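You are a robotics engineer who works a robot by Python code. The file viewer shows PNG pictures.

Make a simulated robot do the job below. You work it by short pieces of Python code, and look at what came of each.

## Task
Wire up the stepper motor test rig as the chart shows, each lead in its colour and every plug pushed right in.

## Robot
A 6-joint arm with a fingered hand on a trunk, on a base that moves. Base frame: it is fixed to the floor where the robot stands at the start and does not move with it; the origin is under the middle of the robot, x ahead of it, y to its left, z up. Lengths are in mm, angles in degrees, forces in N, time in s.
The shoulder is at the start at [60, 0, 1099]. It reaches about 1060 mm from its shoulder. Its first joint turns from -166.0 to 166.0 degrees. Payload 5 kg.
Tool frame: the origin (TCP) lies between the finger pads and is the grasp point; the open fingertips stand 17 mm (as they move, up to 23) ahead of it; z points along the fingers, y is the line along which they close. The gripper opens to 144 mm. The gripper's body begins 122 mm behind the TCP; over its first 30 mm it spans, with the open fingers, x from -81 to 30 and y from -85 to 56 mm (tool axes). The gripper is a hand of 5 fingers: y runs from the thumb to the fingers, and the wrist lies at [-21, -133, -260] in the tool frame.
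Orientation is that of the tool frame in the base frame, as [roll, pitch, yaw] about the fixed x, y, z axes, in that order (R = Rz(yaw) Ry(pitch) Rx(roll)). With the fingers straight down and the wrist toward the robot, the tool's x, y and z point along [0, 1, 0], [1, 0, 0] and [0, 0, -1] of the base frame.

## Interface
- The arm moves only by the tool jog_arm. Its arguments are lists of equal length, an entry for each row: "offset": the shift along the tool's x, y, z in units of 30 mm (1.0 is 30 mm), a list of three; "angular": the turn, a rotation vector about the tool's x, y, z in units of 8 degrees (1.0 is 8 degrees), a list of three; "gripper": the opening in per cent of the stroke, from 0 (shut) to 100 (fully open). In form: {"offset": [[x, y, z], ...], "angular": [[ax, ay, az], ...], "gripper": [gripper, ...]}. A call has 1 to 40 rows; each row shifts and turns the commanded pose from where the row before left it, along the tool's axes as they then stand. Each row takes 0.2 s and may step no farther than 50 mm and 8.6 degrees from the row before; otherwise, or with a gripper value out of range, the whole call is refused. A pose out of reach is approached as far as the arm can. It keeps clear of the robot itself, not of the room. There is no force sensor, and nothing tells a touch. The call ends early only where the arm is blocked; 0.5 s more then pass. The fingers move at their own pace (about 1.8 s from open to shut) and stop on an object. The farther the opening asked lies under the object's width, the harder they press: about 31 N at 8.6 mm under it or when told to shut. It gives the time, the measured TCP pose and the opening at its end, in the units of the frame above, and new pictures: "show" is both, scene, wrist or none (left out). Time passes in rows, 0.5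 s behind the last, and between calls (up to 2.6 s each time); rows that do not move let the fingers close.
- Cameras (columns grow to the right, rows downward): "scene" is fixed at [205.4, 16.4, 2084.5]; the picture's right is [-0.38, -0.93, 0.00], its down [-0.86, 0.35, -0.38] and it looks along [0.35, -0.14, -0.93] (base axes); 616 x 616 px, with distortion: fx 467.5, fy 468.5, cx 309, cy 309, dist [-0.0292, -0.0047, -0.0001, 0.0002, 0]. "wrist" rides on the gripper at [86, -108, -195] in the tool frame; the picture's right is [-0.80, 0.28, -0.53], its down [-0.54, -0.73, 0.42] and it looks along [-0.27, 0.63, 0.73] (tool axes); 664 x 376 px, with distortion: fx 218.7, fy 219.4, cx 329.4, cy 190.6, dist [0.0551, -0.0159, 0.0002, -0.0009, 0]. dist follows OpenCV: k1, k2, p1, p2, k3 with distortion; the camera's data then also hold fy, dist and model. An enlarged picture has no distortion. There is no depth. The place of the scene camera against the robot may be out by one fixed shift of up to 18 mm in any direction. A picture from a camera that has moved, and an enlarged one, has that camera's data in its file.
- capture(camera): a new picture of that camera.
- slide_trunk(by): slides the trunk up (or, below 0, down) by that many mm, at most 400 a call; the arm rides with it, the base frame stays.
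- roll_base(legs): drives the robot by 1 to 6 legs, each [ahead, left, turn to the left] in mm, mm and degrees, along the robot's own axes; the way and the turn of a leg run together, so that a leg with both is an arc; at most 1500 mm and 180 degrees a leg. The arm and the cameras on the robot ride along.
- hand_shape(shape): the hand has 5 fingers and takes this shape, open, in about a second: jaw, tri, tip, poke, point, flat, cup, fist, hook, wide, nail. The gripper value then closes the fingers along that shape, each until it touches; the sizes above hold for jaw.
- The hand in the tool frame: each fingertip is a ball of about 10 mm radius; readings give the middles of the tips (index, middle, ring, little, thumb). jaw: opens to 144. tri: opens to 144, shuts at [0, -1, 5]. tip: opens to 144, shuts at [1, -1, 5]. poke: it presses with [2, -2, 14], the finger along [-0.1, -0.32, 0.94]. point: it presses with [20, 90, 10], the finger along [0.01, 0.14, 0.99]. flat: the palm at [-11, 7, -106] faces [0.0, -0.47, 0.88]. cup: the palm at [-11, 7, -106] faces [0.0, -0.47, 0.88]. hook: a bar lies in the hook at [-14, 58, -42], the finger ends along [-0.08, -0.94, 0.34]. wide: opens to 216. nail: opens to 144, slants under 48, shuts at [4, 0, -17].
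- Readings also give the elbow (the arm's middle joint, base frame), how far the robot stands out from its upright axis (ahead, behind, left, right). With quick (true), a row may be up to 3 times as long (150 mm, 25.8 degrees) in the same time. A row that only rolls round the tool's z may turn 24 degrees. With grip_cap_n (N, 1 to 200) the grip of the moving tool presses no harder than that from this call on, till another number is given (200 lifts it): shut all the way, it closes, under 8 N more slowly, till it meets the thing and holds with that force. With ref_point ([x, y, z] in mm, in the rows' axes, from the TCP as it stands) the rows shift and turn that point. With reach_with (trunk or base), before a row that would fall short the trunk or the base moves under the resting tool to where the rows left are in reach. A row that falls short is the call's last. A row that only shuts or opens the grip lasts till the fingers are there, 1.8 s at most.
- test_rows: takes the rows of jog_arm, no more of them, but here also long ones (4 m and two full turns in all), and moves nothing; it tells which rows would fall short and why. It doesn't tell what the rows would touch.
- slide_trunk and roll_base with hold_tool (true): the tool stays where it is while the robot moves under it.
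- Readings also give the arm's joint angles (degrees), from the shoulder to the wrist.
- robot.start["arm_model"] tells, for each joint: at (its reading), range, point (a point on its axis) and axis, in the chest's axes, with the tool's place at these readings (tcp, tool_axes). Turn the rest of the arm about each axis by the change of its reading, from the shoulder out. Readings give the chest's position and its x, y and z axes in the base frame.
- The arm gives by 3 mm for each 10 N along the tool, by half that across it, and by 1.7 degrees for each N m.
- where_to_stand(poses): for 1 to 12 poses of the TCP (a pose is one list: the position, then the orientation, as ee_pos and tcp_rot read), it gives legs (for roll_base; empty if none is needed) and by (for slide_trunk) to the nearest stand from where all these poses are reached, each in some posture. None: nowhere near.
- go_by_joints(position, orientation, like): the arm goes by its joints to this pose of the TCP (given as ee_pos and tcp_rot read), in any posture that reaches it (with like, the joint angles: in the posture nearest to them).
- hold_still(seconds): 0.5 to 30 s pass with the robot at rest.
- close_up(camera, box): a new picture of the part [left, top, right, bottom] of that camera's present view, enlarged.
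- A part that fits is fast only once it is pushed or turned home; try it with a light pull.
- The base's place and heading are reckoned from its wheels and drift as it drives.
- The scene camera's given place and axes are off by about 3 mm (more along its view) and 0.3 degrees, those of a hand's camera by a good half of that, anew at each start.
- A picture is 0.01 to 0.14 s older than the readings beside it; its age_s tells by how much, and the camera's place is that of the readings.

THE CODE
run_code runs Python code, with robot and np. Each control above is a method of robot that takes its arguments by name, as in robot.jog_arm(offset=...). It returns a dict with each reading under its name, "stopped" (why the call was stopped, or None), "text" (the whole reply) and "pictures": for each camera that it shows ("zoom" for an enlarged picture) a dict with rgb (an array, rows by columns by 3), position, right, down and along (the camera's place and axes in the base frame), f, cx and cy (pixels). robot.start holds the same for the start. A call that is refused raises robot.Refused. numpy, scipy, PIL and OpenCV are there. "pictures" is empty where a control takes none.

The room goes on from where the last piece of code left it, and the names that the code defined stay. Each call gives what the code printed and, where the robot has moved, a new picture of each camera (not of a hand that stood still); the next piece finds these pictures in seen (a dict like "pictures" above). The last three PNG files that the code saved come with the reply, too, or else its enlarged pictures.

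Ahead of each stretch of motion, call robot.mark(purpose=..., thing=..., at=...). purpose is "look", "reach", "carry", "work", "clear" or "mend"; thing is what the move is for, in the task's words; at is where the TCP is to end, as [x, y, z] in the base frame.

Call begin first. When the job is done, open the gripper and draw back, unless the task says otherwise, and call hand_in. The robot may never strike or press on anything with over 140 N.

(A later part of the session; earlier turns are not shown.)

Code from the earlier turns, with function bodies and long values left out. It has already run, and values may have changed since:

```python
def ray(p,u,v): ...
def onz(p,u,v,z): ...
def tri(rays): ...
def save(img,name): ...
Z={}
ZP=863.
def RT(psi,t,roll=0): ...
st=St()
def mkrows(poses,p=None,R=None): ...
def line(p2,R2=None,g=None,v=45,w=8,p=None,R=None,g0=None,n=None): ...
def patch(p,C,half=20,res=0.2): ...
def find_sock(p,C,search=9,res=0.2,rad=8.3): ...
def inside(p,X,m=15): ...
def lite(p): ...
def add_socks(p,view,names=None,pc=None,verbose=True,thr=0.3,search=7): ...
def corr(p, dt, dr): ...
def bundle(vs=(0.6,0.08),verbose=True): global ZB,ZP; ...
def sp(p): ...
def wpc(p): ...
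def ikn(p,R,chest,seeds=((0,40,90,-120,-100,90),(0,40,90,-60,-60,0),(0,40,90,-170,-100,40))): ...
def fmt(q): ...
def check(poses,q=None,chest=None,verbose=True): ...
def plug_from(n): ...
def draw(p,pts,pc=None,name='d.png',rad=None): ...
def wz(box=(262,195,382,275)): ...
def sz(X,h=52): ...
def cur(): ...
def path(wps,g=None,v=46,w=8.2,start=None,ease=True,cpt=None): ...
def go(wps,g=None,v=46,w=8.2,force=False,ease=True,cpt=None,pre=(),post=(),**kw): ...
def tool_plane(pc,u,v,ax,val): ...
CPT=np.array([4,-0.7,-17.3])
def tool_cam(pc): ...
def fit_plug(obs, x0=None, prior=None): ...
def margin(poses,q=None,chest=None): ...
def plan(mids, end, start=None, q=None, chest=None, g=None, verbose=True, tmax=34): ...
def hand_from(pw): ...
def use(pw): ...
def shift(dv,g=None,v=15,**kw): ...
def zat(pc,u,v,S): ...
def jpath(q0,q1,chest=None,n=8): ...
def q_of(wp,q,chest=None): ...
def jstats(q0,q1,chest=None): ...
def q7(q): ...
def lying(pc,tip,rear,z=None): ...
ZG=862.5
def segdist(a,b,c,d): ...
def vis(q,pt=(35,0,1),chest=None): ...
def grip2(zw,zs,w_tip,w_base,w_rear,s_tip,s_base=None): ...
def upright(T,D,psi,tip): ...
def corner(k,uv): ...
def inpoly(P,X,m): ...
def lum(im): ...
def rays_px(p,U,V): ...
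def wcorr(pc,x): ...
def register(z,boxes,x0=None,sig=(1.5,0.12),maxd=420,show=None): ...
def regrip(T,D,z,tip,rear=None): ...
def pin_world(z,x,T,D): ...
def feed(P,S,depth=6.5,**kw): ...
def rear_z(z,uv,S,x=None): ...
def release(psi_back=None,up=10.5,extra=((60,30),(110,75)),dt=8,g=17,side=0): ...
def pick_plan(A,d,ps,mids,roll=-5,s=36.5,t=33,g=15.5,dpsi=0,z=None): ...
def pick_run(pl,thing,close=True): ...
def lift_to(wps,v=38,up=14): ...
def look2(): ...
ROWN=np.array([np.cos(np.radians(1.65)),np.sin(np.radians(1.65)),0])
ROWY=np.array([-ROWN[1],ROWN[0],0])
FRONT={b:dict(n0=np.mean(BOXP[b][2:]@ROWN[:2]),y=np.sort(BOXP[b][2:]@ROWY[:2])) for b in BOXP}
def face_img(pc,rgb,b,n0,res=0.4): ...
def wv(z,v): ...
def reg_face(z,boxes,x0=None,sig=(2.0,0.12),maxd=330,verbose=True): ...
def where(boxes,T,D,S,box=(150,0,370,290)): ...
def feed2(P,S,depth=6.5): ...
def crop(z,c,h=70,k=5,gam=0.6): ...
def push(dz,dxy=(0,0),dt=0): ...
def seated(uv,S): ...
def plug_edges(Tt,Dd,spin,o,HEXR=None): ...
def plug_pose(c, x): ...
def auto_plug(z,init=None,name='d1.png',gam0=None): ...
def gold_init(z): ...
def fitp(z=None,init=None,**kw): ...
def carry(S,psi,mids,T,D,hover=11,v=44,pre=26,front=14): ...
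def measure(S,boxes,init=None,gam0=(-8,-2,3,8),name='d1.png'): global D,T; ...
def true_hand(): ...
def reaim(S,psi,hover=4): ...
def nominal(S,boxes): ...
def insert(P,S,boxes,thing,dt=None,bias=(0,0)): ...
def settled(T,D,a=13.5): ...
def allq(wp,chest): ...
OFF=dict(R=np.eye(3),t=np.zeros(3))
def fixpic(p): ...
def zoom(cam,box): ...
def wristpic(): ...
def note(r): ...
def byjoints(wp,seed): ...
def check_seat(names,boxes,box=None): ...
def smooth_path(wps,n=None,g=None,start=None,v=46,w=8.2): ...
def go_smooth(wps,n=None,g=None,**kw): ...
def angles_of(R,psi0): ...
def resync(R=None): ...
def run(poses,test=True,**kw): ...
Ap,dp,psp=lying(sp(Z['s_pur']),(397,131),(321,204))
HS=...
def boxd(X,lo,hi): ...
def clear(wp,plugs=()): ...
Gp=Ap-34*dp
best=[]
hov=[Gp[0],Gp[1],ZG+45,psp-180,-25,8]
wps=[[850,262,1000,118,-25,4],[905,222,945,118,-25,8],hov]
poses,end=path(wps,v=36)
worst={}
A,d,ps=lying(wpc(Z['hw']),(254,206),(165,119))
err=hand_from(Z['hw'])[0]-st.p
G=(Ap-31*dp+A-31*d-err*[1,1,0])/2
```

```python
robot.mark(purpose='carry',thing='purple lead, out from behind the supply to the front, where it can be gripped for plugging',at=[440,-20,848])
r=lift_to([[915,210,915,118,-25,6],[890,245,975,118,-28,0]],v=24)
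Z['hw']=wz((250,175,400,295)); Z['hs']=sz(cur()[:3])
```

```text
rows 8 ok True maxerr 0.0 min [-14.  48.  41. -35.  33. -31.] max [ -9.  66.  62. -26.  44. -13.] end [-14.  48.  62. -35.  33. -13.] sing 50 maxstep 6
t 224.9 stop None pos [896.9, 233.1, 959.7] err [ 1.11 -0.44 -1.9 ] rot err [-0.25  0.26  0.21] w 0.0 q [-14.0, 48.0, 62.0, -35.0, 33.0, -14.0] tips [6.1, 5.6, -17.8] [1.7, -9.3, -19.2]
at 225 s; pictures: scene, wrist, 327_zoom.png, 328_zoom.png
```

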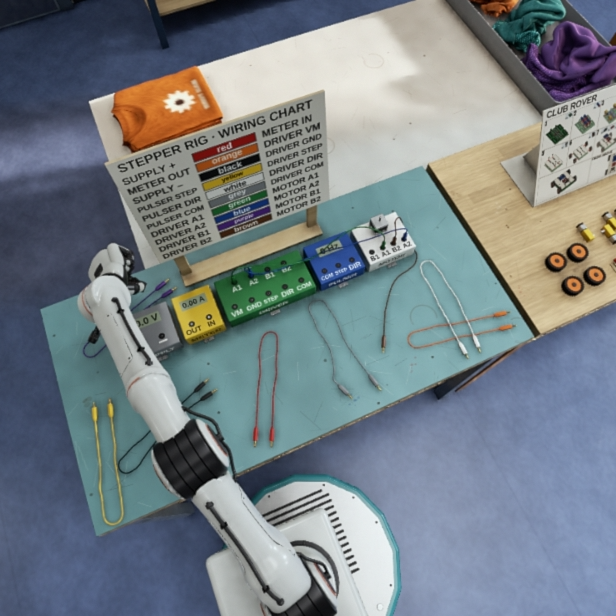

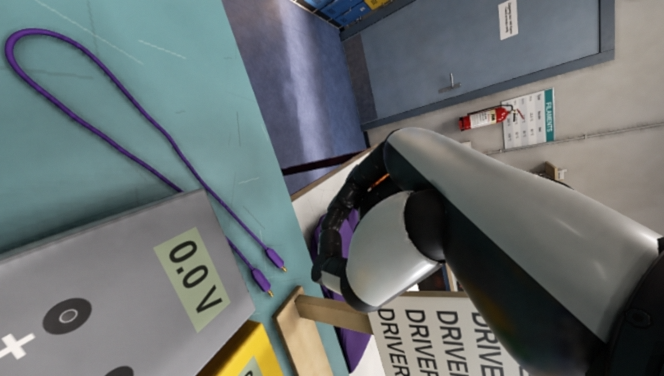

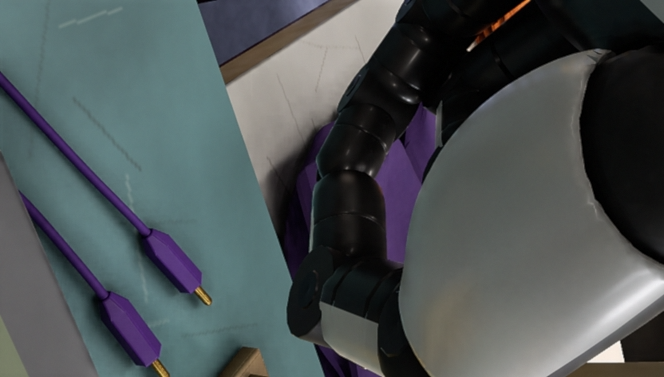

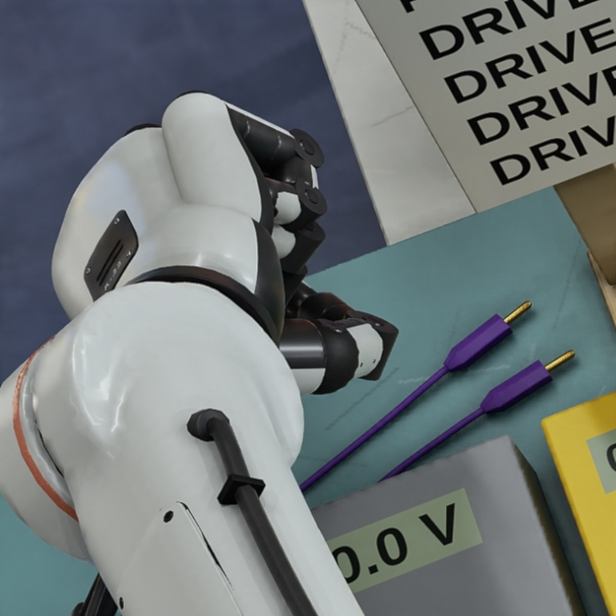

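```python
Ap,dp,psp=lying(sp(Z['hs']),(532,303),(447,367)); G=Ap-30*dp
robot.mark(purpose='mend',thing='slide the purple plug away from the chart and grip it anew',at=[922,245,848])
pb=psp-180
p1,e1=path([[905,215,930,pb,-25,7],[G[0],G[1],ZG+14,pb,-25,7]],g=14.5,v=26); p2,e2=path([[G[0],G[1],ZG+1,pb,-25,7]],g=14.5,start=e1,v=5,ease=False)
p3=[p2[-1],(p2[-1][0],p2[-1][1],0)]
G2=np.array([924,248]); p4,e4=path([[G[0]+2,G[1]+24,ZG+1.5,pb-4,-22,4],[G2[0],G2[1],ZG+1.5,107,-8,0]],g=0,start=e2,v=10,w=5)
allp=p1+p2+p3+p4; worst={}
for p_,R_,g_ in allp:
    for k,v in clear(np.r_[p_+R_@CPT,angles_of(R_,118)]).items(): worst[k]=min(worst.get(k,v),v)
print(worst); ok,Q=check(allp)
for t_ in (-8,-3,2): w=[*G2,ZG,107,t_,0]; print(t_,clear(w),allq(w,st.chest))
```

```text
tip [922.72 165.56 854.5 ] psi 290.4 len 52.1
{'board': (13, 17), 'sup': (2, 7), 'met': (10, 6), 'table': (0, 1)}
rows 19 ok True maxerr 0.0 min [-14.  51.  42. -37.  39. -19.] max [ -9.  67.  57. -13.  50.  -8.] end [ -9.  67.  42. -13.  39. -19.] sing 53 maxstep 9
-8 {'sup': (11, 7), 'board': (20, 18), 'table': (2, 0)} [42,-173,-39,-179] [42,-13,39,-19]
-3 {'sup': (12, 7), 'board': (7, 18), 'table': (2, 0)} [40,-164,-41,177] [40,-5,41,-25]
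2 {'sup': (14, 7), 'board': (-6, 18), 'table': (2, 0)} [38,-155,-43,173] [38,2,44,-30]
at 225 s; pictures: none, as the robot has not moved
```

```python
import inspect
print(cur(), st.g, st.q, st.chest, CPT, e4, G2, len(allp), len(p1),len(p2),len(p3),len(p4))
s=robot.capture(camera='scene'); save(s['pictures']['scene']['rgb'],'d1.png')
w=robot.capture(camera='wrist'); save(w['pictures']['wrist']['rgb'],'d2.png')
```

```text
[890. 245. 975. 118. -28.   0.] 0 [-13.8  48.   62.1 -35.1  33.4 -13.9] (np.float64(2.0), np.float64(98.1), np.float64(1099.8), np.float64(0.04583661383198991)) [  4.   -0.7 -17.3] [924. 248. 864. 107.  -8.   0.] [924 248] 19 6 3 2 8
at 225 s; pictures: d1.png, d2.png
```

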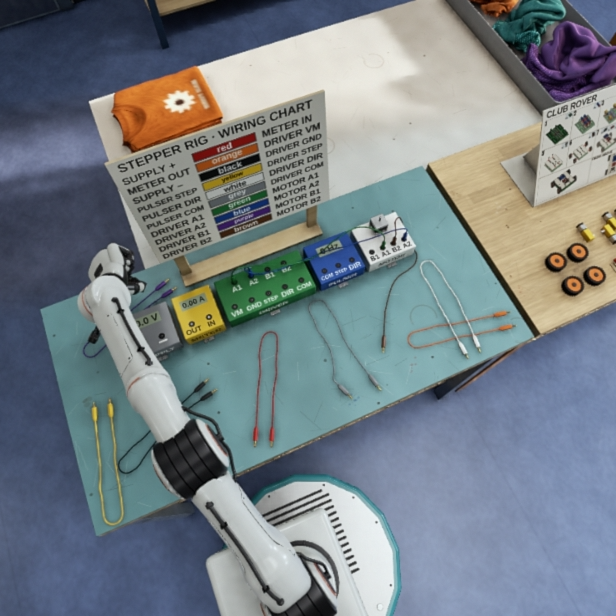

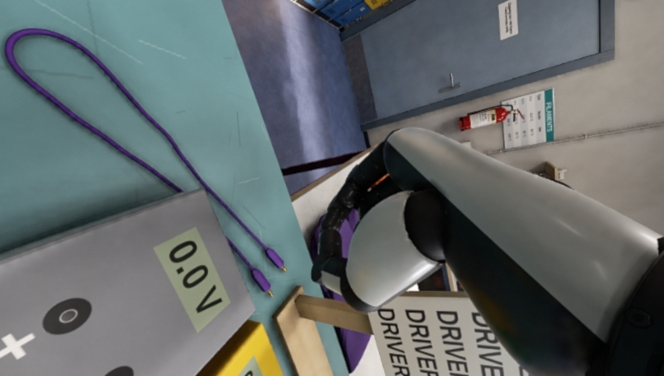

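```python
for p,R,g in allp:
    a=angles_of(R,118); c=p+R@CPT; print(np.round(c,1),np.round(a,1),g,clear(list(c)+list(a)))
print(HS)
z=sz(np.array([900,200,855]),45); save(z['rgb'],'d1.png')
z2=wz((200,220,340,320)); save(z2['rgb'],'d2.png')
```

```text
[894.  237.6 965.7] [115.6 -27.    2.3] 14.5 {}
[900.5 225.1 947.7] [111.8 -25.6   5.7] 14.5 {'board': (27, 15)}
[905.4 214.1 928.2] [110.4 -25.    7. ] 14.5 {'board': (18, 15)}
[909.  204.6 907.6] [110.4 -25.    7. ] 14.5 {'sup': (20, 5), 'met': (24, 5), 'board': (15, 15)}
[911.6 196.7 886.3] [110.4 -25.    7. ] 14.5 {'sup': (12, 6), 'met': (15, 5), 'board': (15, 17), 'table': (23, 1)}
[912.3 193.7 876.5] [110.4 -25.    7. ] 14.5 {'sup': (8, 6), 'met': (11, 6), 'board': (13, 17), 'table': (13, 1)}
[912.3 193.7 872.2] [110.4 -25.    7. ] 14.5 {'sup': (7, 6), 'met': (10, 6), 'board': (13, 17), 'table': (9, 1)}
[912.3 193.7 867.8] [110.4 -25.    7. ] 14.5 {'sup': (5, 7), 'met': (10, 6), 'board': (13, 17), 'table': (4, 1)}
[912.3 193.7 863.5] [110.4 -25.    7. ] 14.5 {'sup': (2, 7), 'met': (10, 6), 'board': (13, 17), 'table': (0, 1)}
[912.3 193.7 863.5] [110.4 -25.    7. ] 14.5 {'sup': (2, 7), 'met': (10, 6), 'board': (13, 17), 'table': (0, 1)}
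[912.3 193.7 863.5] [110.4 -25.    7. ] 0 {'sup': (2, 7), 'met': (10, 6), 'board': (13, 17), 'table': (0, 1)}
[912.4 198.4 863.6] [109.3 -24.8   6.4] 0 {'sup': (2, 7), 'met': (13, 6), 'board': (16, 17), 'table': (1, 1)}
[913.  206.9 863.9] [107.5 -23.9   5.4] 0 {'sup': (2, 7), 'met': (21, 6), 'board': (20, 17), 'table': (2, 0)}
[913.9 215.2 864. ] [106.5 -22.5   4.3] 0 {'sup': (2, 7), 'met': (28, 5), 'board': (24, 17), 'table': (2, 0)}
[915.2 223.2 864. ] [106.4 -20.6   3.3] 0 {'sup': (3, 7), 'board': (26, 17), 'table': (2, 0)}
[917.2 230.9 864. ] [106.5 -17.7   2.3] 0 {'sup': (5, 7), 'board': (27, 17), 'table': (3, 0)}
[919.8 238.1 864. ] [106.6 -14.1   1.3] 0 {'sup': (7, 7), 'board': (26, 17), 'table': (3, 0)}
[922.7 245.1 864. ] [106.8  -9.9   0.4] 0 {'sup': (10, 7), 'board': (23, 18), 'table': (4, 0)}
[924. 248. 864.] [107.  -8.  -0.] 0 {'sup': (12, 7), 'board': (20, 18), 'table': (4, 0)}
[[   4.    22.   -16.5   10. ]
 [   5.    46.   -22.    12. ]
 [   8.    68.   -43.    12. ]
 [  12.    45.   -92.    14. ]
 [   3.   -23.   -18.    10.5]
 [   3.   -52.   -26.    13. ]
 [   5.   -58.   -44.    14. ]
 [   6.   -62.   -62.    17. ]
 [   8.   -62.   -84.    21. ]
 [  10.   -60.  -105.    24. ]
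 [ -12.     7.   -42.    11. ]
 [ -12.    45.   -46.    12. ]
 [ -35.    42.   -52.    12. ]
 [ -35.     5.   -52.    11. ]
 [ -58.    33.   -62.    12. ]
 [ -55.     2.   -62.    11. ]
 [ -68.    35.  -110.    14. ]
 [ -68.   -10.  -140.    14. ]
 [ -60.   -50.  -165.    16. ]
 [ -21.   -75.  -185.    38. ]
 [ -21.  -133.  -260.    50. ]
 [  88.  -113.  -202.    18. ]]
at 225 s; pictures: d1.png, d2.png
```

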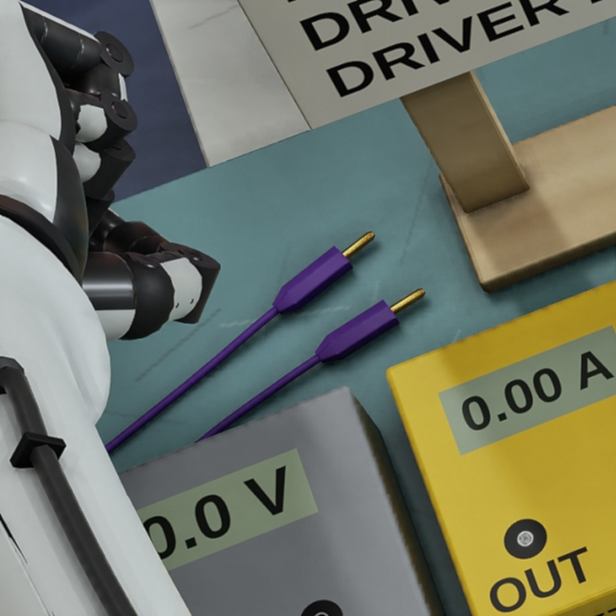

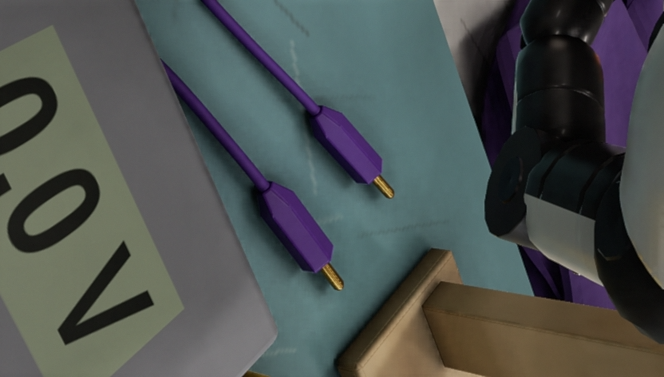

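```python
lying(sp(z),(374,234),(277,309)); lying(wpc(z2),(392,197),(316,110))
print(st.mp-st.p, OFF)
print(tri([ray(sp(z),374,234),ray(wpc(z2),392,197)]), tri([ray(sp(z),277,309),ray(wpc(z2),316,110)]))
```

```text
tip [922.85 166.15 854.5 ] psi 291.3 len 51.8
tip [924.88 165.16 854.5 ] psi 291.3 len 53.1
[ 1.11 -0.44 -1.9 ] {'R': array([[1., 0., 0.],
       [0., 1., 0.],
       [0., 0., 1.]]), 't': array([0.3, 1.5, 0. ])}
(array([922.8 , 166.22, 855.93]), [np.float64(0.6952364912042105), np.float64(0.6952364912042301)]) (array([904.84, 214.63, 854.46]), [np.float64(0.6685858257043729), np.float64(0.6685858257046867)])
at 225 s; pictures: none, as the robot has not moved
```

```python
robot.mark(purpose='mend',thing='purple lead',at=[float(v) for v in allp[8][0]])
run(allp[:11],grip_cap_n=30); st.psi,st.t,st.roll=110.4,-25,7
Z['hw']=wz((260,175,420,295)); save(Z['hw']['rgb'],'d1.png')
z=sz(np.array([900,200,855]),45); save(z['rgb'],'d2.png')
```

```text
t 228.7 stop None pos [914.7, 180.8, 852.0] err [-0.13 -0.78  2.47] rot err [-0.09 -0.05 -0.06] w 2.8 q [-10.0, 65.0, 44.0, -35.0, 44.0, -17.0] tips [4.5, 11.6, -14.4] [2.2, -13.5, -17.5]
at 229 s; pictures: scene, wrist, d1.png, d2.png
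```

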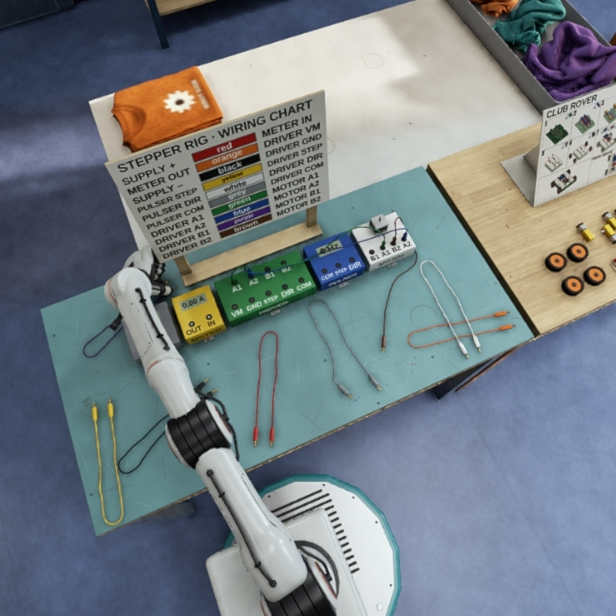

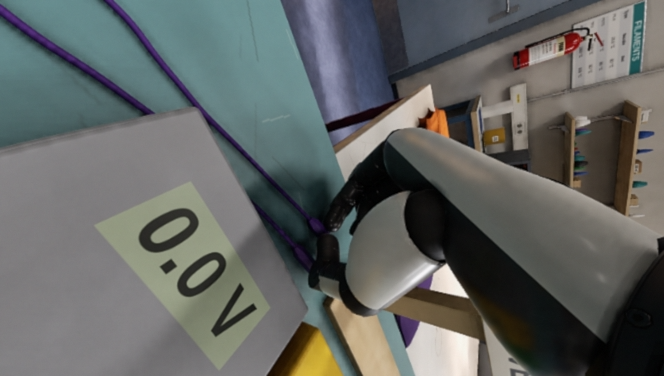

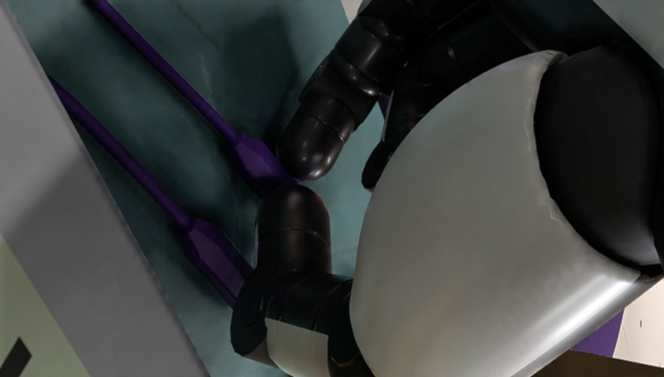

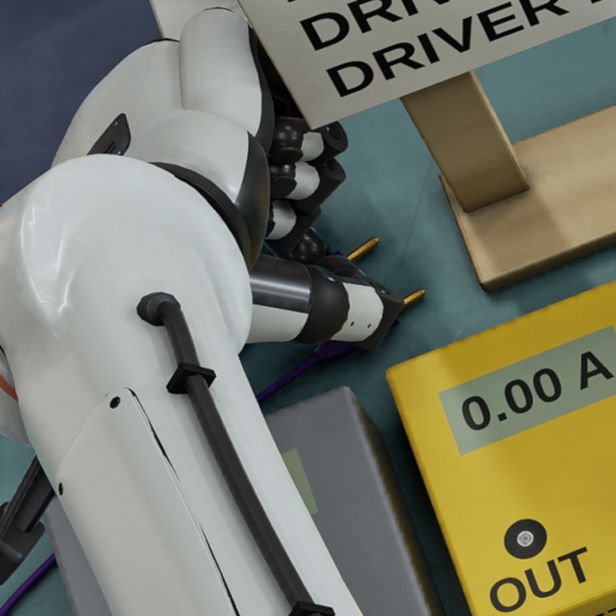

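```python
robot.mark(purpose='carry',thing='purple lead',at=[float(v) for v in allp[-1][0]])
run(allp[11:14]); st.psi,st.t,st.roll=angles_of(st.R,110)
Z['hw']=wz((260,175,420,295)); save(Z['hw']['rgb'],'d1.png')
z=sz(np.array([900,200,855]),45); save(z['rgb'],'d2.png')
```

```text
t 229.8 stop None pos [916.6, 204.0, 851.5] err [0.41 0.32 1.98] rot err [-0.09 -0.    0.23] w 1.9 q [-12.0, 66.0, 44.0, -37.0, 43.0, -9.0] tips [5.2, 11.8, -14.9] [1.4, -13.0, -17.1]
at 230 s; pictures: scene, wrist, d1.png, d2.png
```

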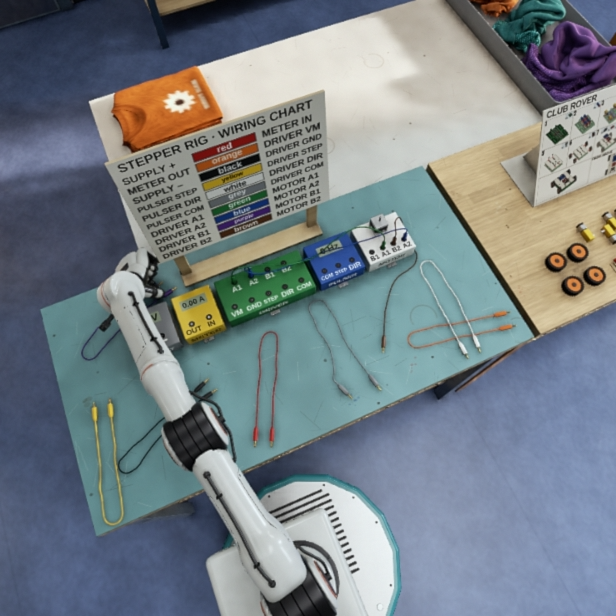

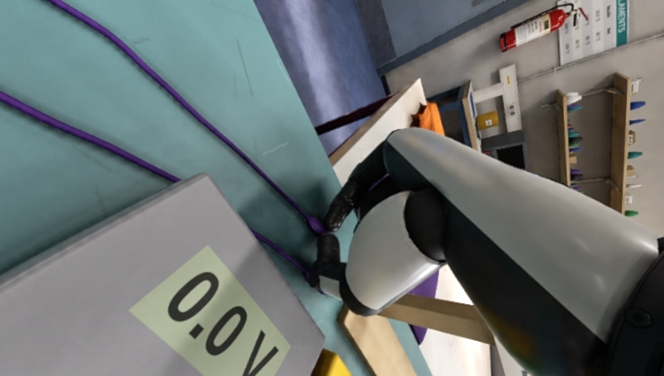

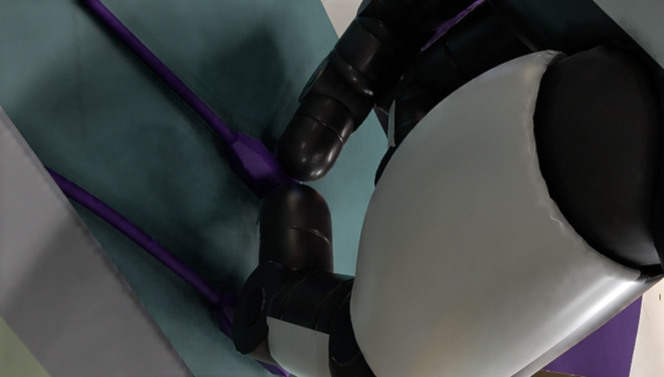

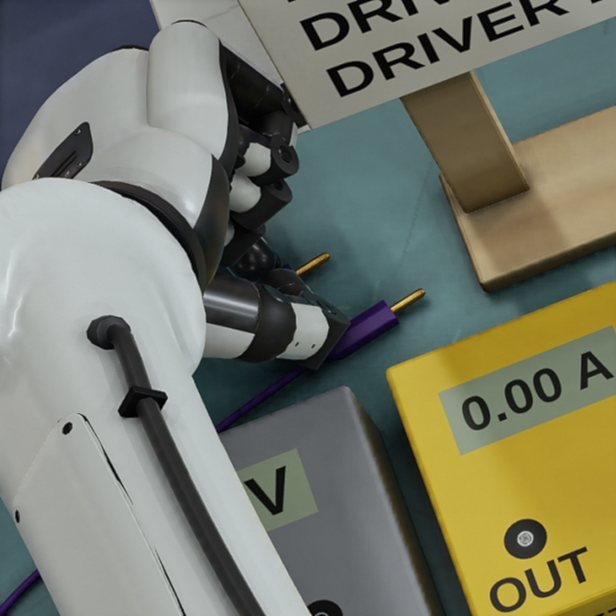

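```python
rest=[(p-[0,0,0.6],R,g) for p,R,g in allp[14:]]
run(rest); st.psi,st.t,st.roll=e4[3:]
Z['hw']=wz((260,175,420,295)); save(Z['hw']['rgb'],'d1.png')
z=sz(np.array([900,220,855]),45); save(z['rgb'],'d2.png')
```

```text
t 231.2 stop None pos [927.6, 241.0, 851.4] err [1.37 0.39 4.57] rot err [-0.06  0.19 -0.13] w 0.3 q [-9.0, 67.0, 40.0, -14.0, 41.0, -19.0] tips [4.8, 6.4, -16.7] [2.4, -7.4, -21.1]
at 231 s; pictures: scene, wrist, d1.png, d2.png
```

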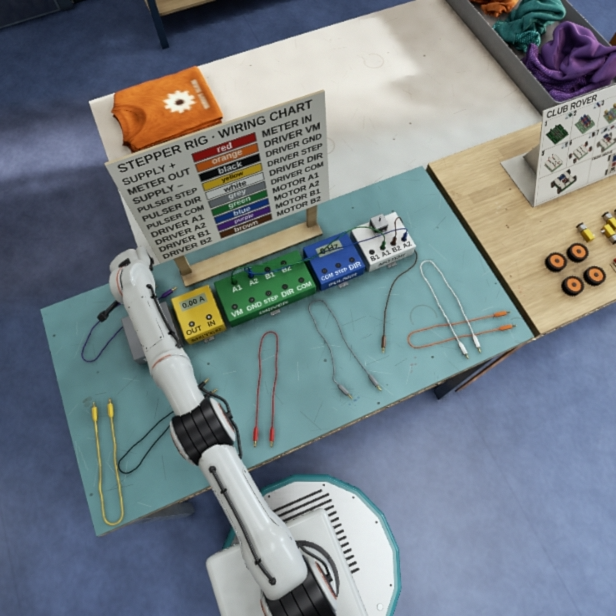

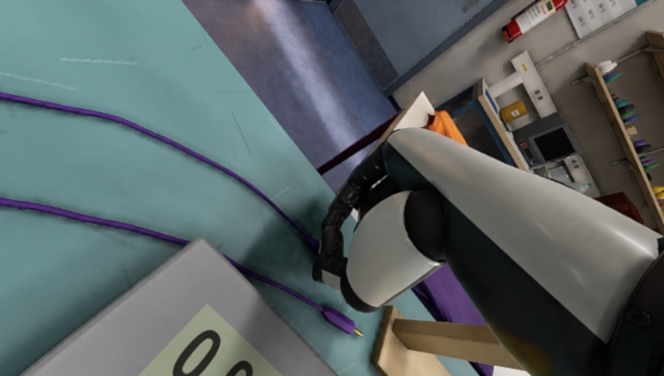

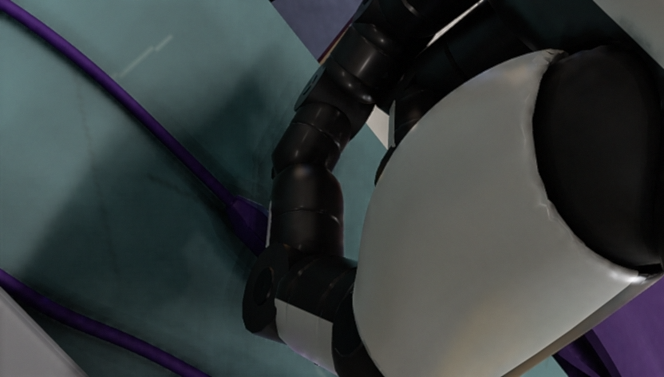

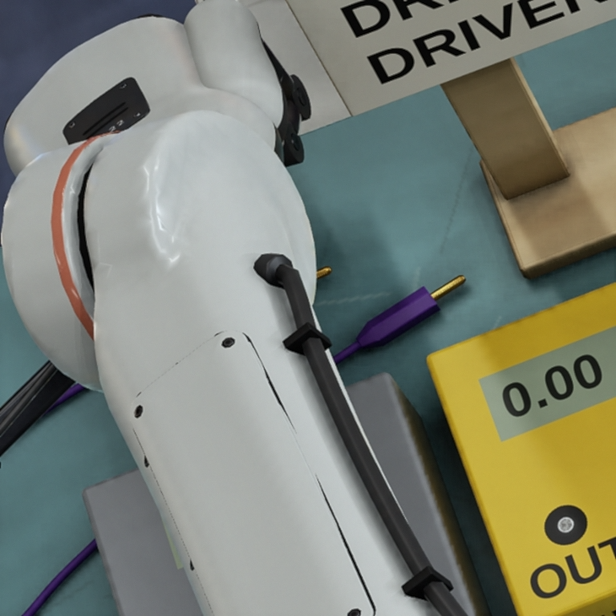

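```python
A=onz(sp(z),331,271,ZP); C=onz(wpc(Z['hw']),228,198,ZP); print(A,C,np.linalg.norm(A-C),np.degrees(np.arctan2(*(A-C)[1::-1]))%360)
print('pinch measured',st.mp+st.mR@CPT, cur())
Z['a']=wz((290,215,360,275)); zz=Z['a']['rgb']; save((255*(zz/255.)**0.6).astype(np.uint8),'d1.png')
for s_ in (30,36,40):
  d=(A-C)/np.linalg.norm(A-C); G=A-s_*d
  for t in (-25,-18,-12,-8,-4,0):
    print(s_,t,G.round(),clear([G[0],G[1],862.5,np.degrees(np.arctan2(-d[1],-d[0])),t,0]))
```

```text
[913.32 206.12 854.5 ] [910.97 260.11 854.5 ] 54.04370880244058 272.4943478453597
pinch measured [925.44 248.41 867.98] [924.  248.  863.4 107.   -8.    0. ]
30 -25 [912. 236. 855.] {'sup': (-2, 7), 'table': (2, 0)}
30 -18 [912. 236. 855.] {'sup': (-1, 7), 'table': (2, 0)}
30 -12 [912. 236. 855.] {'sup': (-1, 7), 'board': (17, 17), 'table': (2, 0)}
30 -8 [912. 236. 855.] {'sup': (0, 7), 'board': (8, 17), 'table': (2, 0)}
30 -4 [912. 236. 855.] {'sup': (0, 7), 'board': (-1, 17), 'table': (2, 0)}
30 0 [912. 236. 855.] {'sup': (0, 7), 'board': (-10, 17), 'post': (30, 17), 'table': (2, 0)}
36 -25 [912. 242. 855.] {'sup': (-2, 7), 'table': (2, 0)}
36 -18 [912. 242. 855.] {'sup': (-1, 7), 'table': (2, 0)}
36 -12 [912. 242. 855.] {'sup': (-1, 7), 'board': (23, 17), 'table': (2, 0)}
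36 -8 [912. 242. 855.] {'sup': (-1, 7), 'board': (14, 17), 'table': (2, 0)}
36 -4 [912. 242. 855.] {'sup': (0, 7), 'board': (5, 17), 'table': (2, 0)}
36 0 [912. 242. 855.] {'sup': (0, 7), 'board': (-4, 17), 'table': (2, 0)}
40 -25 [912. 246. 855.] {'sup': (-2, 7), 'table': (2, 0)}
40 -18 [912. 246. 855.] {'sup': (-1, 7), 'table': (2, 0)}
40 -12 [912. 246. 855.] {'sup': (-1, 7), 'board': (27, 17), 'table': (2, 0)}
40 -8 [912. 246. 855.] {'sup': (-1, 7), 'board': (18, 17), 'table': (2, 0)}
40 -4 [912. 246. 855.] {'sup': (0, 7), 'board': (9, 17), 'table': (2, 0)}
40 0 [912. 246. 855.] {'sup': (0, 7), 'board': (0, 17), 'table': (2, 0)}
at 231 s; pictures: d1.png
```

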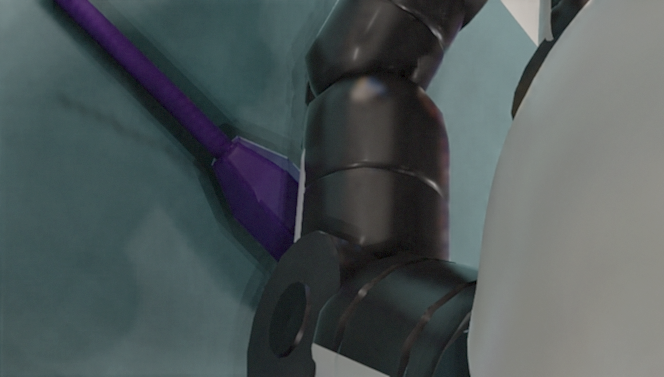

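```python
d=(A-C)/np.linalg.norm(A-C)
for s_ in (33,37):
  G=A-s_*d
  for ps in (107,115,122,130):
    for t in (-14,-10,-6):
      for ro in (-4,):
        R=RT(ps,t,ro); Gs=G+R[:,1]*2
        wp=[Gs[0],Gs[1],862.5,ps,t,ro]; q=q_of(wp,st.q)
        print(s_,ps,t,ro,Gs[:2].round(),clear(wp),None if q is None else q.round())
print(ROWN,ROWY,FRONT['sup'])
```

```text
33 107 -14 -4 [914. 240.] {'sup': (-4, 7), 'board': (22, 17), 'table': (2, 4)} [-11.  60.  56. -25.  25.  -3.]
33 107 -10 -4 [914. 240.] {'sup': (-3, 7), 'board': (13, 17), 'table': (2, 4)} [ -9.  60.  56. -14.  26. -12.]
33 107 -6 -4 [914. 240.] {'sup': (-2, 7), 'board': (4, 17), 'table': (2, 4)} [ -8.  61.  55.  -4.  27. -20.]
33 115 -14 -4 [914. 240.] {'sup': (-3, 7), 'board': (21, 17), 'table': (2, 4)} [ -9.  60.  57.  -6.  24. -26.]
33 115 -10 -4 [914. 240.] {'sup': (-1, 7), 'board': (14, 17), 'table': (2, 4)} [ -7.  61.  55.   3.  26. -35.]
33 115 -6 -4 [914. 240.] {'sup': (0, 7), 'board': (7, 17), 'table': (2, 4)} [ -6.  62.  53.  10.  30. -41.]
33 122 -14 -4 [914. 240.] {'sup': (-1, 7), 'met': (29, 7), 'board': (22, 18), 'table': (2, 4)} [ -7.  60.  56.   9.  25. -47.]
33 122 -10 -4 [914. 240.] {'sup': (1, 7), 'met': (28, 7), 'board': (11, 18), 'table': (2, 4)} [ -6.  62.  53.  14.  30. -53.]
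33 122 -6 -4 [914. 240.] {'sup': (3, 7), 'met': (26, 7), 'board': (2, 18), 'table': (2, 4)} [ -5.  64.  49.  18.  35. -57.]
33 130 -14 -4 [913. 240.] {'sup': (3, 7), 'met': (23, 7), 'board': (13, 18), 'table': (2, 4)} [ -6.  62.  53.  21.  30. -67.]
33 130 -10 -4 [913. 240.] {'sup': (5, 7), 'met': (22, 7), 'board': (2, 18), 'table': (2, 4)} [ -5.  64.  49.  22.  36. -69.]
33 130 -6 -4 [913. 240.] {'sup': (7, 7), 'met': (22, 7), 'board': (-8, 18), 'table': (2, 4)} [ -4.  67.  44.  22.  42. -70.]
37 107 -14 -4 [914. 244.] {'sup': (-4, 7), 'board': (26, 17), 'table': (2, 4)} [-11.  60.  56. -25.  26.  -2.]
37 107 -10 -4 [914. 244.] {'sup': (-3, 7), 'board': (17, 17), 'table': (2, 4)} [ -9.  60.  55. -14.  26. -11.]
37 107 -6 -4 [914. 244.] {'sup': (-2, 7), 'board': (8, 17), 'table': (2, 4)} [ -8.  61.  54.  -4.  27. -20.]
37 115 -14 -4 [914. 244.] {'sup': (-3, 7), 'board': (25, 17), 'table': (2, 4)} [ -9.  60.  56.  -7.  24. -25.]
37 115 -10 -4 [914. 244.] {'sup': (-1, 7), 'board': (17, 17), 'table': (2, 4)} [ -8.  61.  55.   2.  26. -34.]
37 115 -6 -4 [914. 244.] {'sup': (0, 7), 'board': (11, 17), 'table': (2, 4)} [ -7.  62.  52.  10.  30. -41.]
37 122 -14 -4 [913. 244.] {'sup': (-1, 7), 'board': (25, 18), 'table': (2, 4)} [ -8.  61.  56.   8.  25. -46.]
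37 122 -10 -4 [913. 244.] {'sup': (1, 7), 'board': (14, 18), 'table': (2, 4)} [ -6.  62.  53.  14.  30. -52.]
37 122 -6 -4 [913. 244.] {'sup': (2, 7), 'met': (29, 7), 'board': (4, 18), 'table': (2, 4)} [ -5.  64.  49.  17.  35. -56.]
37 130 -14 -4 [913. 244.] {'sup': (3, 7), 'met': (27, 7), 'board': (17, 18), 'table': (2, 4)} [ -6.  62.  53.  20.  30. -67.]
37 130 -10 -4 [913. 244.] {'sup': (5, 7), 'met': (26, 7), 'board': (6, 18), 'table': (2, 4)} [ -5.  64.  49.  21.  36. -69.]
37 130 -6 -4 [913. 244.] {'sup': (7, 7), 'met': (25, 7), 'board': (-5, 18), 'table': (2, 4)} [ -4.  67.  44.  22.  42. -70.]
[1.   0.03 0.  ] [-0.03  1.    0.  ] {'n0': np.float64(711.5989560854483), 'y': array([166.03, 293.55]), 'n': np.float64(711.6989560854483)}
at 231 s; pictures: none, as the robot has not moved
```

```python
G=A-36*d; ps,t_,ro=108,-11,-4; R=RT(ps,t_,ro); yy=R[:,1].copy(); yy[2]=0; Gs=G+7.5*yy; print(Gs)
print(clear([Gs[0],Gs[1],865,ps,t_,ro]),clear([Gs[0],Gs[1],862.5,ps,t_,ro]))
c=cur(); u=c.copy(); u[2]=875
pa,_=path([u],v=12,ease=False); hov=[Gs[0],Gs[1],883,ps,t_,ro]
pb,end=path([hov],g=22,start=u,v=8,w=4,ease=False)
ok,Q=check(pa+pb); assert ok
robot.mark(purpose='mend',thing='purple lead',at=[float(v) for v in pb[-1][0]])
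run(pa+pb+[pb[-1]]); st.psi,st.t,st.roll=end[3:]
Z['hw']=wz((260,175,420,295)); zz=Z['hw']['rgb']; save((255*(zz/255.)**0.7).astype(np.uint8),'d1.png')
z=sz(np.array([900,220,855]),45); save(z['rgb'],'d2.png')
```

```text
[918.87 244.39 854.5 ]
{'sup': (3, 7), 'board': (20, 17), 'table': (4, 4)} {'sup': (2, 7), 'board': (20, 17), 'table': (2, 4)}
rows 3 ok True maxerr 0.0 min [-10.  60.  42. -15.  29. -19.] max [ -9.  66.  53. -13.  40. -13.] end [-10.  60.  53. -15.  29. -13.] sing 53 maxstep 6
t 232.6 stop None pos [923.9, 236.0, 867.1] err [ 1.36 -0.59  0.23] rot err [ 0.08 -0.   -0.22] w 30.8 q [-10.0, 60.0, 53.0, -15.0, 29.0, -14.0] tips [2.9, 26.3, -15.4] [2.8, -26.9, -16.8]
at 233 s; pictures: scene, wrist, d1.png, d2.png
```

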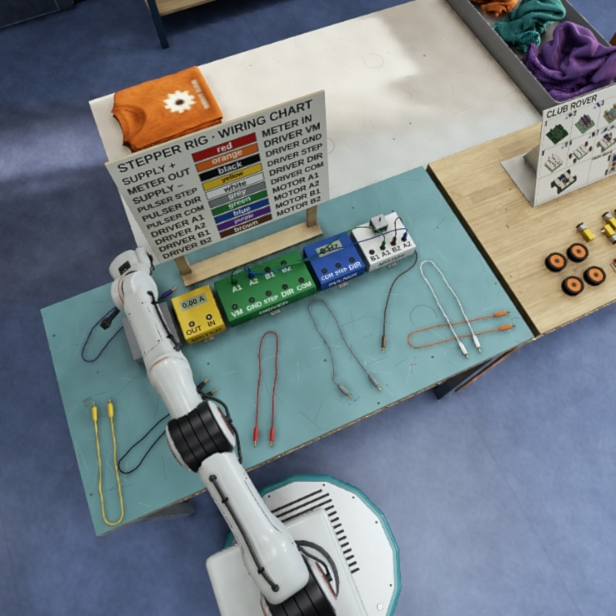

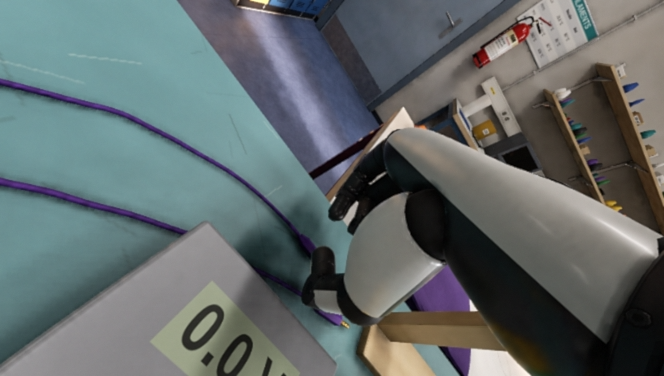

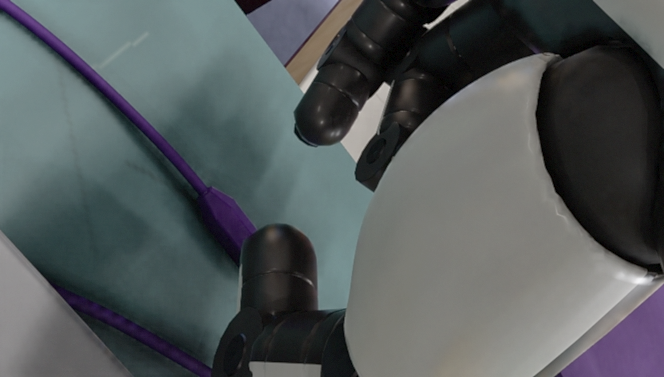

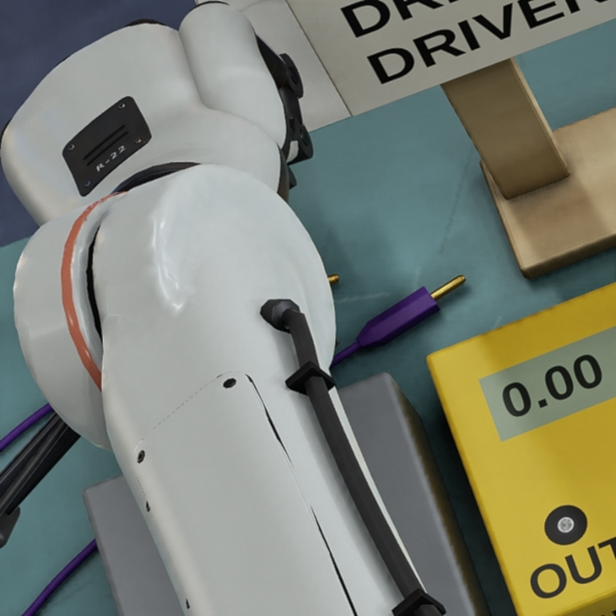

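```python
A=onz(sp(z),340,278,ZP); C=onz(wpc(Z['hw']),206,189,ZP); print(A,C,np.linalg.norm(A-C),np.degrees(np.arctan2(*(A-C)[1::-1]))%360)
C2=onz(wpc(Z['hw']),246,248,ZP); print(C2)
pin=st.mp+st.mR@CPT; print('pinch',pin)
for X in (A,C,C2): print(st.mR.T@(X+[0,0,20]-st.mp))
Z['a']=wz((150,200,400,376)); zz=Z['a']['rgb']; Z['a']['rgb']=(255*(zz/255.)**0.7).astype(np.uint8)
draw(Z['a'],[st.mp+st.mR@h[:3] for h in HS[4:9]],wpc(Z['a']),'d1.png',rad=list(HS[4:9,3]))
```

```text
[908.63 203.42 854.5 ] [911.72 257.16 854.5 ] 53.828837552879364 266.7090556537365
[909.8  233.44 854.5 ]
pinch [920.25 243.8  883.24]
[-28.93 -24.65  -3.74]
[ 20.65  -5.35 -11.92]
[ -1.08 -14.4   -8.38]
at 233 s; pictures: d1.png
```

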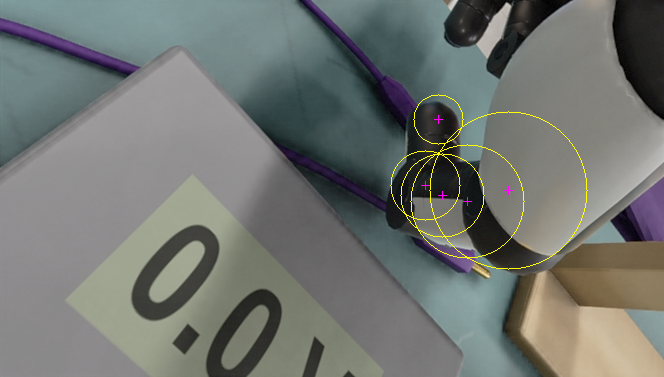

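```python
ps,t_=112,-11
R=RT(ps,t_,-1); tb=np.array([892.5,232.0]); Gs=tb-(R@(np.array([2.8,-26.9,-16.8])-CPT))[:2]; print(Gs)
w1=[Gs[0],Gs[1],871,ps,t_,-1]; w2=[Gs[0],Gs[1],862.3,ps,t_,-1]; w3=[Gs[0]+6.5,Gs[1]+1,861.8,108,t_,-4]
for w in (w1,w2,w3): print(clear(w))
e=np.r_[(st.mp-st.p)*[1,1,0],0,0,0]; w1,w2,w3=[np.array(w)-e for w in (w1,w2,w3)]
pa,_=path([w1,w2],v=5,w=3,ease=False); ok,Q=check(pa); assert ok
robot.mark(purpose='mend',thing='purple lead',at=[float(v) for v in pa[-1][0]])
run(pa); st.psi,st.t,st.roll=w2[3:]
Z['hw']=wz((260,175,420,295)); zz=Z['hw']['rgb']; save((255*(zz/255.)**0.6).astype(np.uint8),'d1.png')
```

```text
[916.31 242.99]
{'sup': (7, 7), 'board': (22, 17), 'table': (11, 0)}
{'sup': (3, 7), 'board': (22, 17), 'table': (2, 0)}
{'sup': (6, 7), 'board': (20, 17), 'table': (1, 4)}
rows 5 ok True maxerr 0.0 min [ -9.  61.  50. -12.  31. -24.] max [ -9.  63.  52.  -9.  33. -19.] end [ -9.  63.  50.  -9.  32. -24.] sing 65 maxstep 4
t 233.9 stop None pos [918.6, 234.9, 846.2] err [ 0.33 -0.85  0.1 ] rot err [-0.19 -0.06 -0.01] w 31.7 q [-9.0, 63.0, 50.0, -10.0, 33.0, -24.0] tips [2.9, 26.3, -15.4] [3.1, -26.6, -18.3]
at 234 s; pictures: scene, wrist, d1.png
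```

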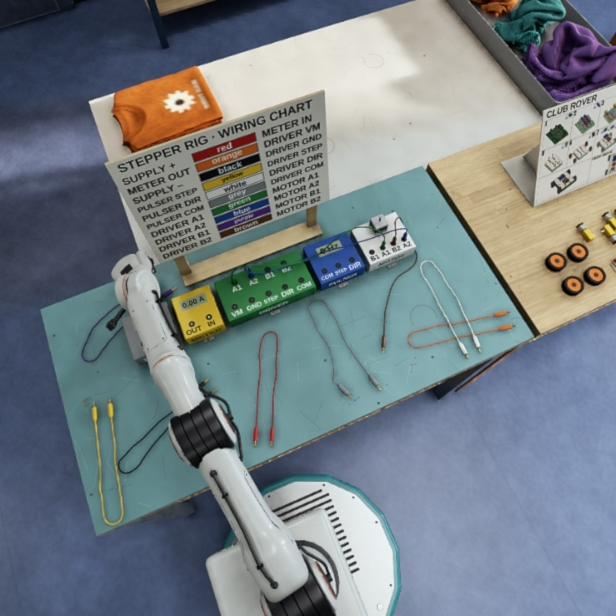

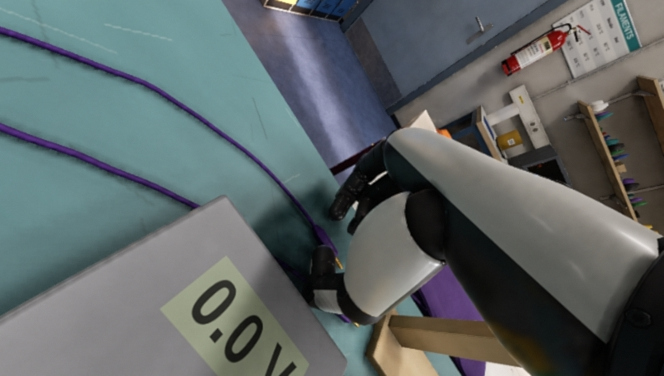

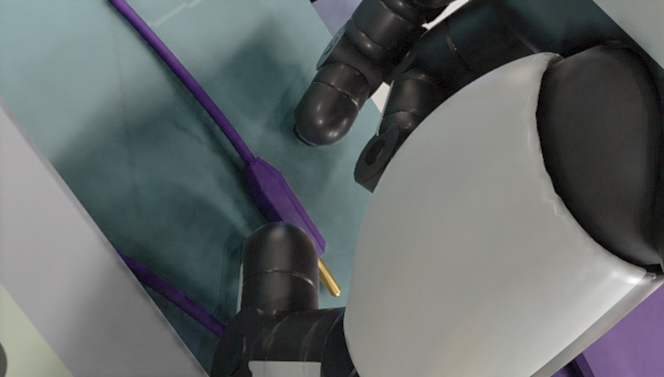

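```python
A,d,pp=lying(wpc(Z['hw']),(338,294),(252,160)); 
for X in (A,A-35*d,A-54*d): print(st.mR.T@(X-st.mp))
c=cur(); w3=c.copy(); w3[0]+=2; w3[1]+=0; w3[2]=861.5; w3[3]=106; w3[5]=-1.5
print(clear(w3))
pa,_=path([w3],g=15,v=5,w=4,ease=False); pa=pa+[(pa[-1][0],pa[-1][1],0)]
run(pa,grip_cap_n=30); st.psi,st.t,st.roll=w3[3:]
Z['hw']=wz((260,175,420,295)); zz=Z['hw']['rgb']; save((255*(zz/255.)**0.6).astype(np.uint8),'d1.png')
```

```text
tip [909.45 205.97 854.5 ] psi 269.5 len 52.0
[-25.88 -20.01  -3.69]
[ 5.88 -6.61 -9.74]
[ 23.12   0.67 -13.03]
{'sup': (2, 7), 'board': (21, 17), 'table': (2, 4)}
t 235.7 stop None pos [919.2, 235.8, 845.8] err [-0.52  0.36  0.5 ] rot err [0.28 0.11 0.09] w 5.7 q [-10.0, 63.0, 49.0, -19.0, 33.0, -11.0] tips [5.9, 12.4, -16.6] [1.6, -13.8, -18.6]
at 236 s; pictures: scene, wrist, d1.png
```

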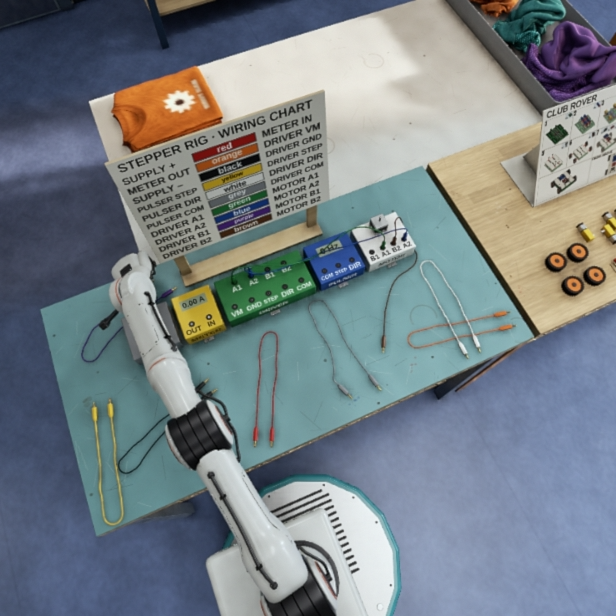

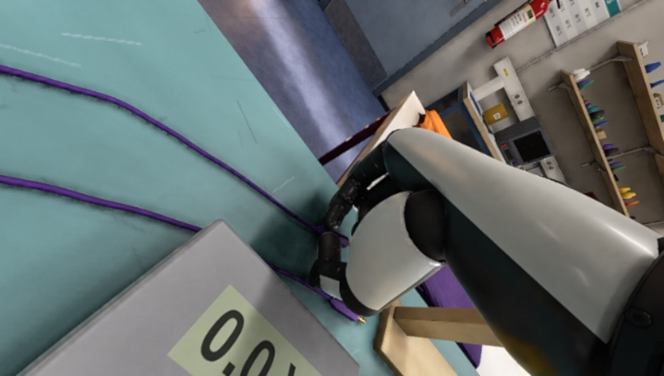

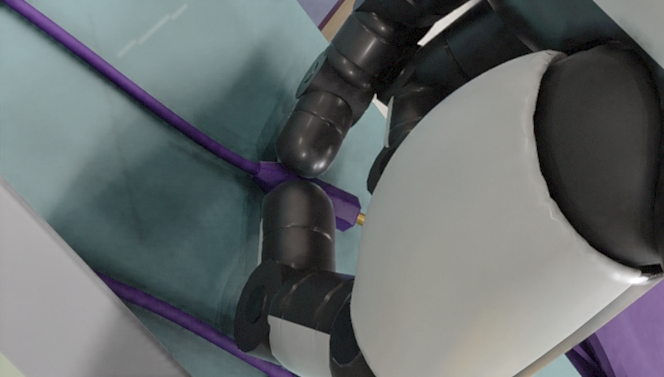

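```python
robot.mark(purpose='carry',thing='purple lead',at=[900.,255.,900.])
c=cur(); u=c.copy(); u[2]+=14; u2=u.copy(); u2[:3]+=[0,6,30]; u2[4]=-13
pa,_=path([u],v=7,ease=False); pb,end=path([u2],start=u,v=16,ease=False); ok,Q=check(pa+pb); print(clear(u2))
run(pa+pb); st.psi,st.t,st.roll=end[3:]
Z['hw']=wz((280,185,400,285)); zz=Z['hw']['rgb']; save((255*(zz/255.)**0.6).astype(np.uint8),'d1.png')
for ps in (-30,0,30,60,90,120):
    print(ps,[allq([x,y,863,ps,-10,0],st.chest) for x,y in ((450,-30),(560,-40))])
S1=robot.capture(camera='scene')['pictures']['scene']
for px in ((268,333),(276,340),(273,445),(256,447),(315,300),(308,305),(350,398),(380,390),(383,348)): print(px,onz(sp(S1),*px,852).round())
```

```text
rows 4 ok True maxerr 0.0 min [-11.  60.  49. -23.  33. -11.] max [-10.  63.  50. -19.  37.  -9.] end [-11.  60.  49. -23.  37.  -9.] sing 61 maxstep 2
{'sup': (21, 5)}
t 237.0 stop None pos [920.5, 240.2, 890.6] err [ 0.63 -0.7   1.03] rot err [-0.16  0.2   0.09] w 5.3 q [-11.0, 60.0, 48.0, -23.0, 38.0, -10.0] tips [5.9, 12.4, -16.6] [3.6, -12.9, -19.2]
-30 ['[117,173,-81,-24] [117,-54,81,110]', '[94,178,-91,-25] [94,-56,91,101]']
0 ['[129,150,-65,-40] [129,-65,64,105]', '[108,155,-71,-46] [108,-64,71,95]']
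30 ['[140,123,-45,-54] [140,-81,45,103]', '[121,130,-48,-63] [121,-75,48,92]']
60 ['[149,82,-24,-58] [149,-110,24,111]', '[130,97,-24,-73] [130,-95,24,95]']
90 ['[150,-30,-14,12] [150,143,14,-175]', '[132,-30,-7,13] [132,146,7,-170]']
120 ['[143,-87,-34,44] [143,76,34,-153]', '[126,-93,-30,56] [126,71,30,-139]']
(268, 333) [657. -44. 852.]
(276, 340) [629. -57. 852.]
(273, 445) [368.  51. 852.]
(256, 447) [380.  93. 852.]
(315, 300) [ 700. -204.  852.]
(308, 305) [ 693. -179.  852.]
(350, 398) [ 404. -181.  852.]
(380, 390) [ 393. -264.  852.]
(383, 348) [ 495. -323.  852.]
at 237 s; pictures: scene, wrist, d1.png
```

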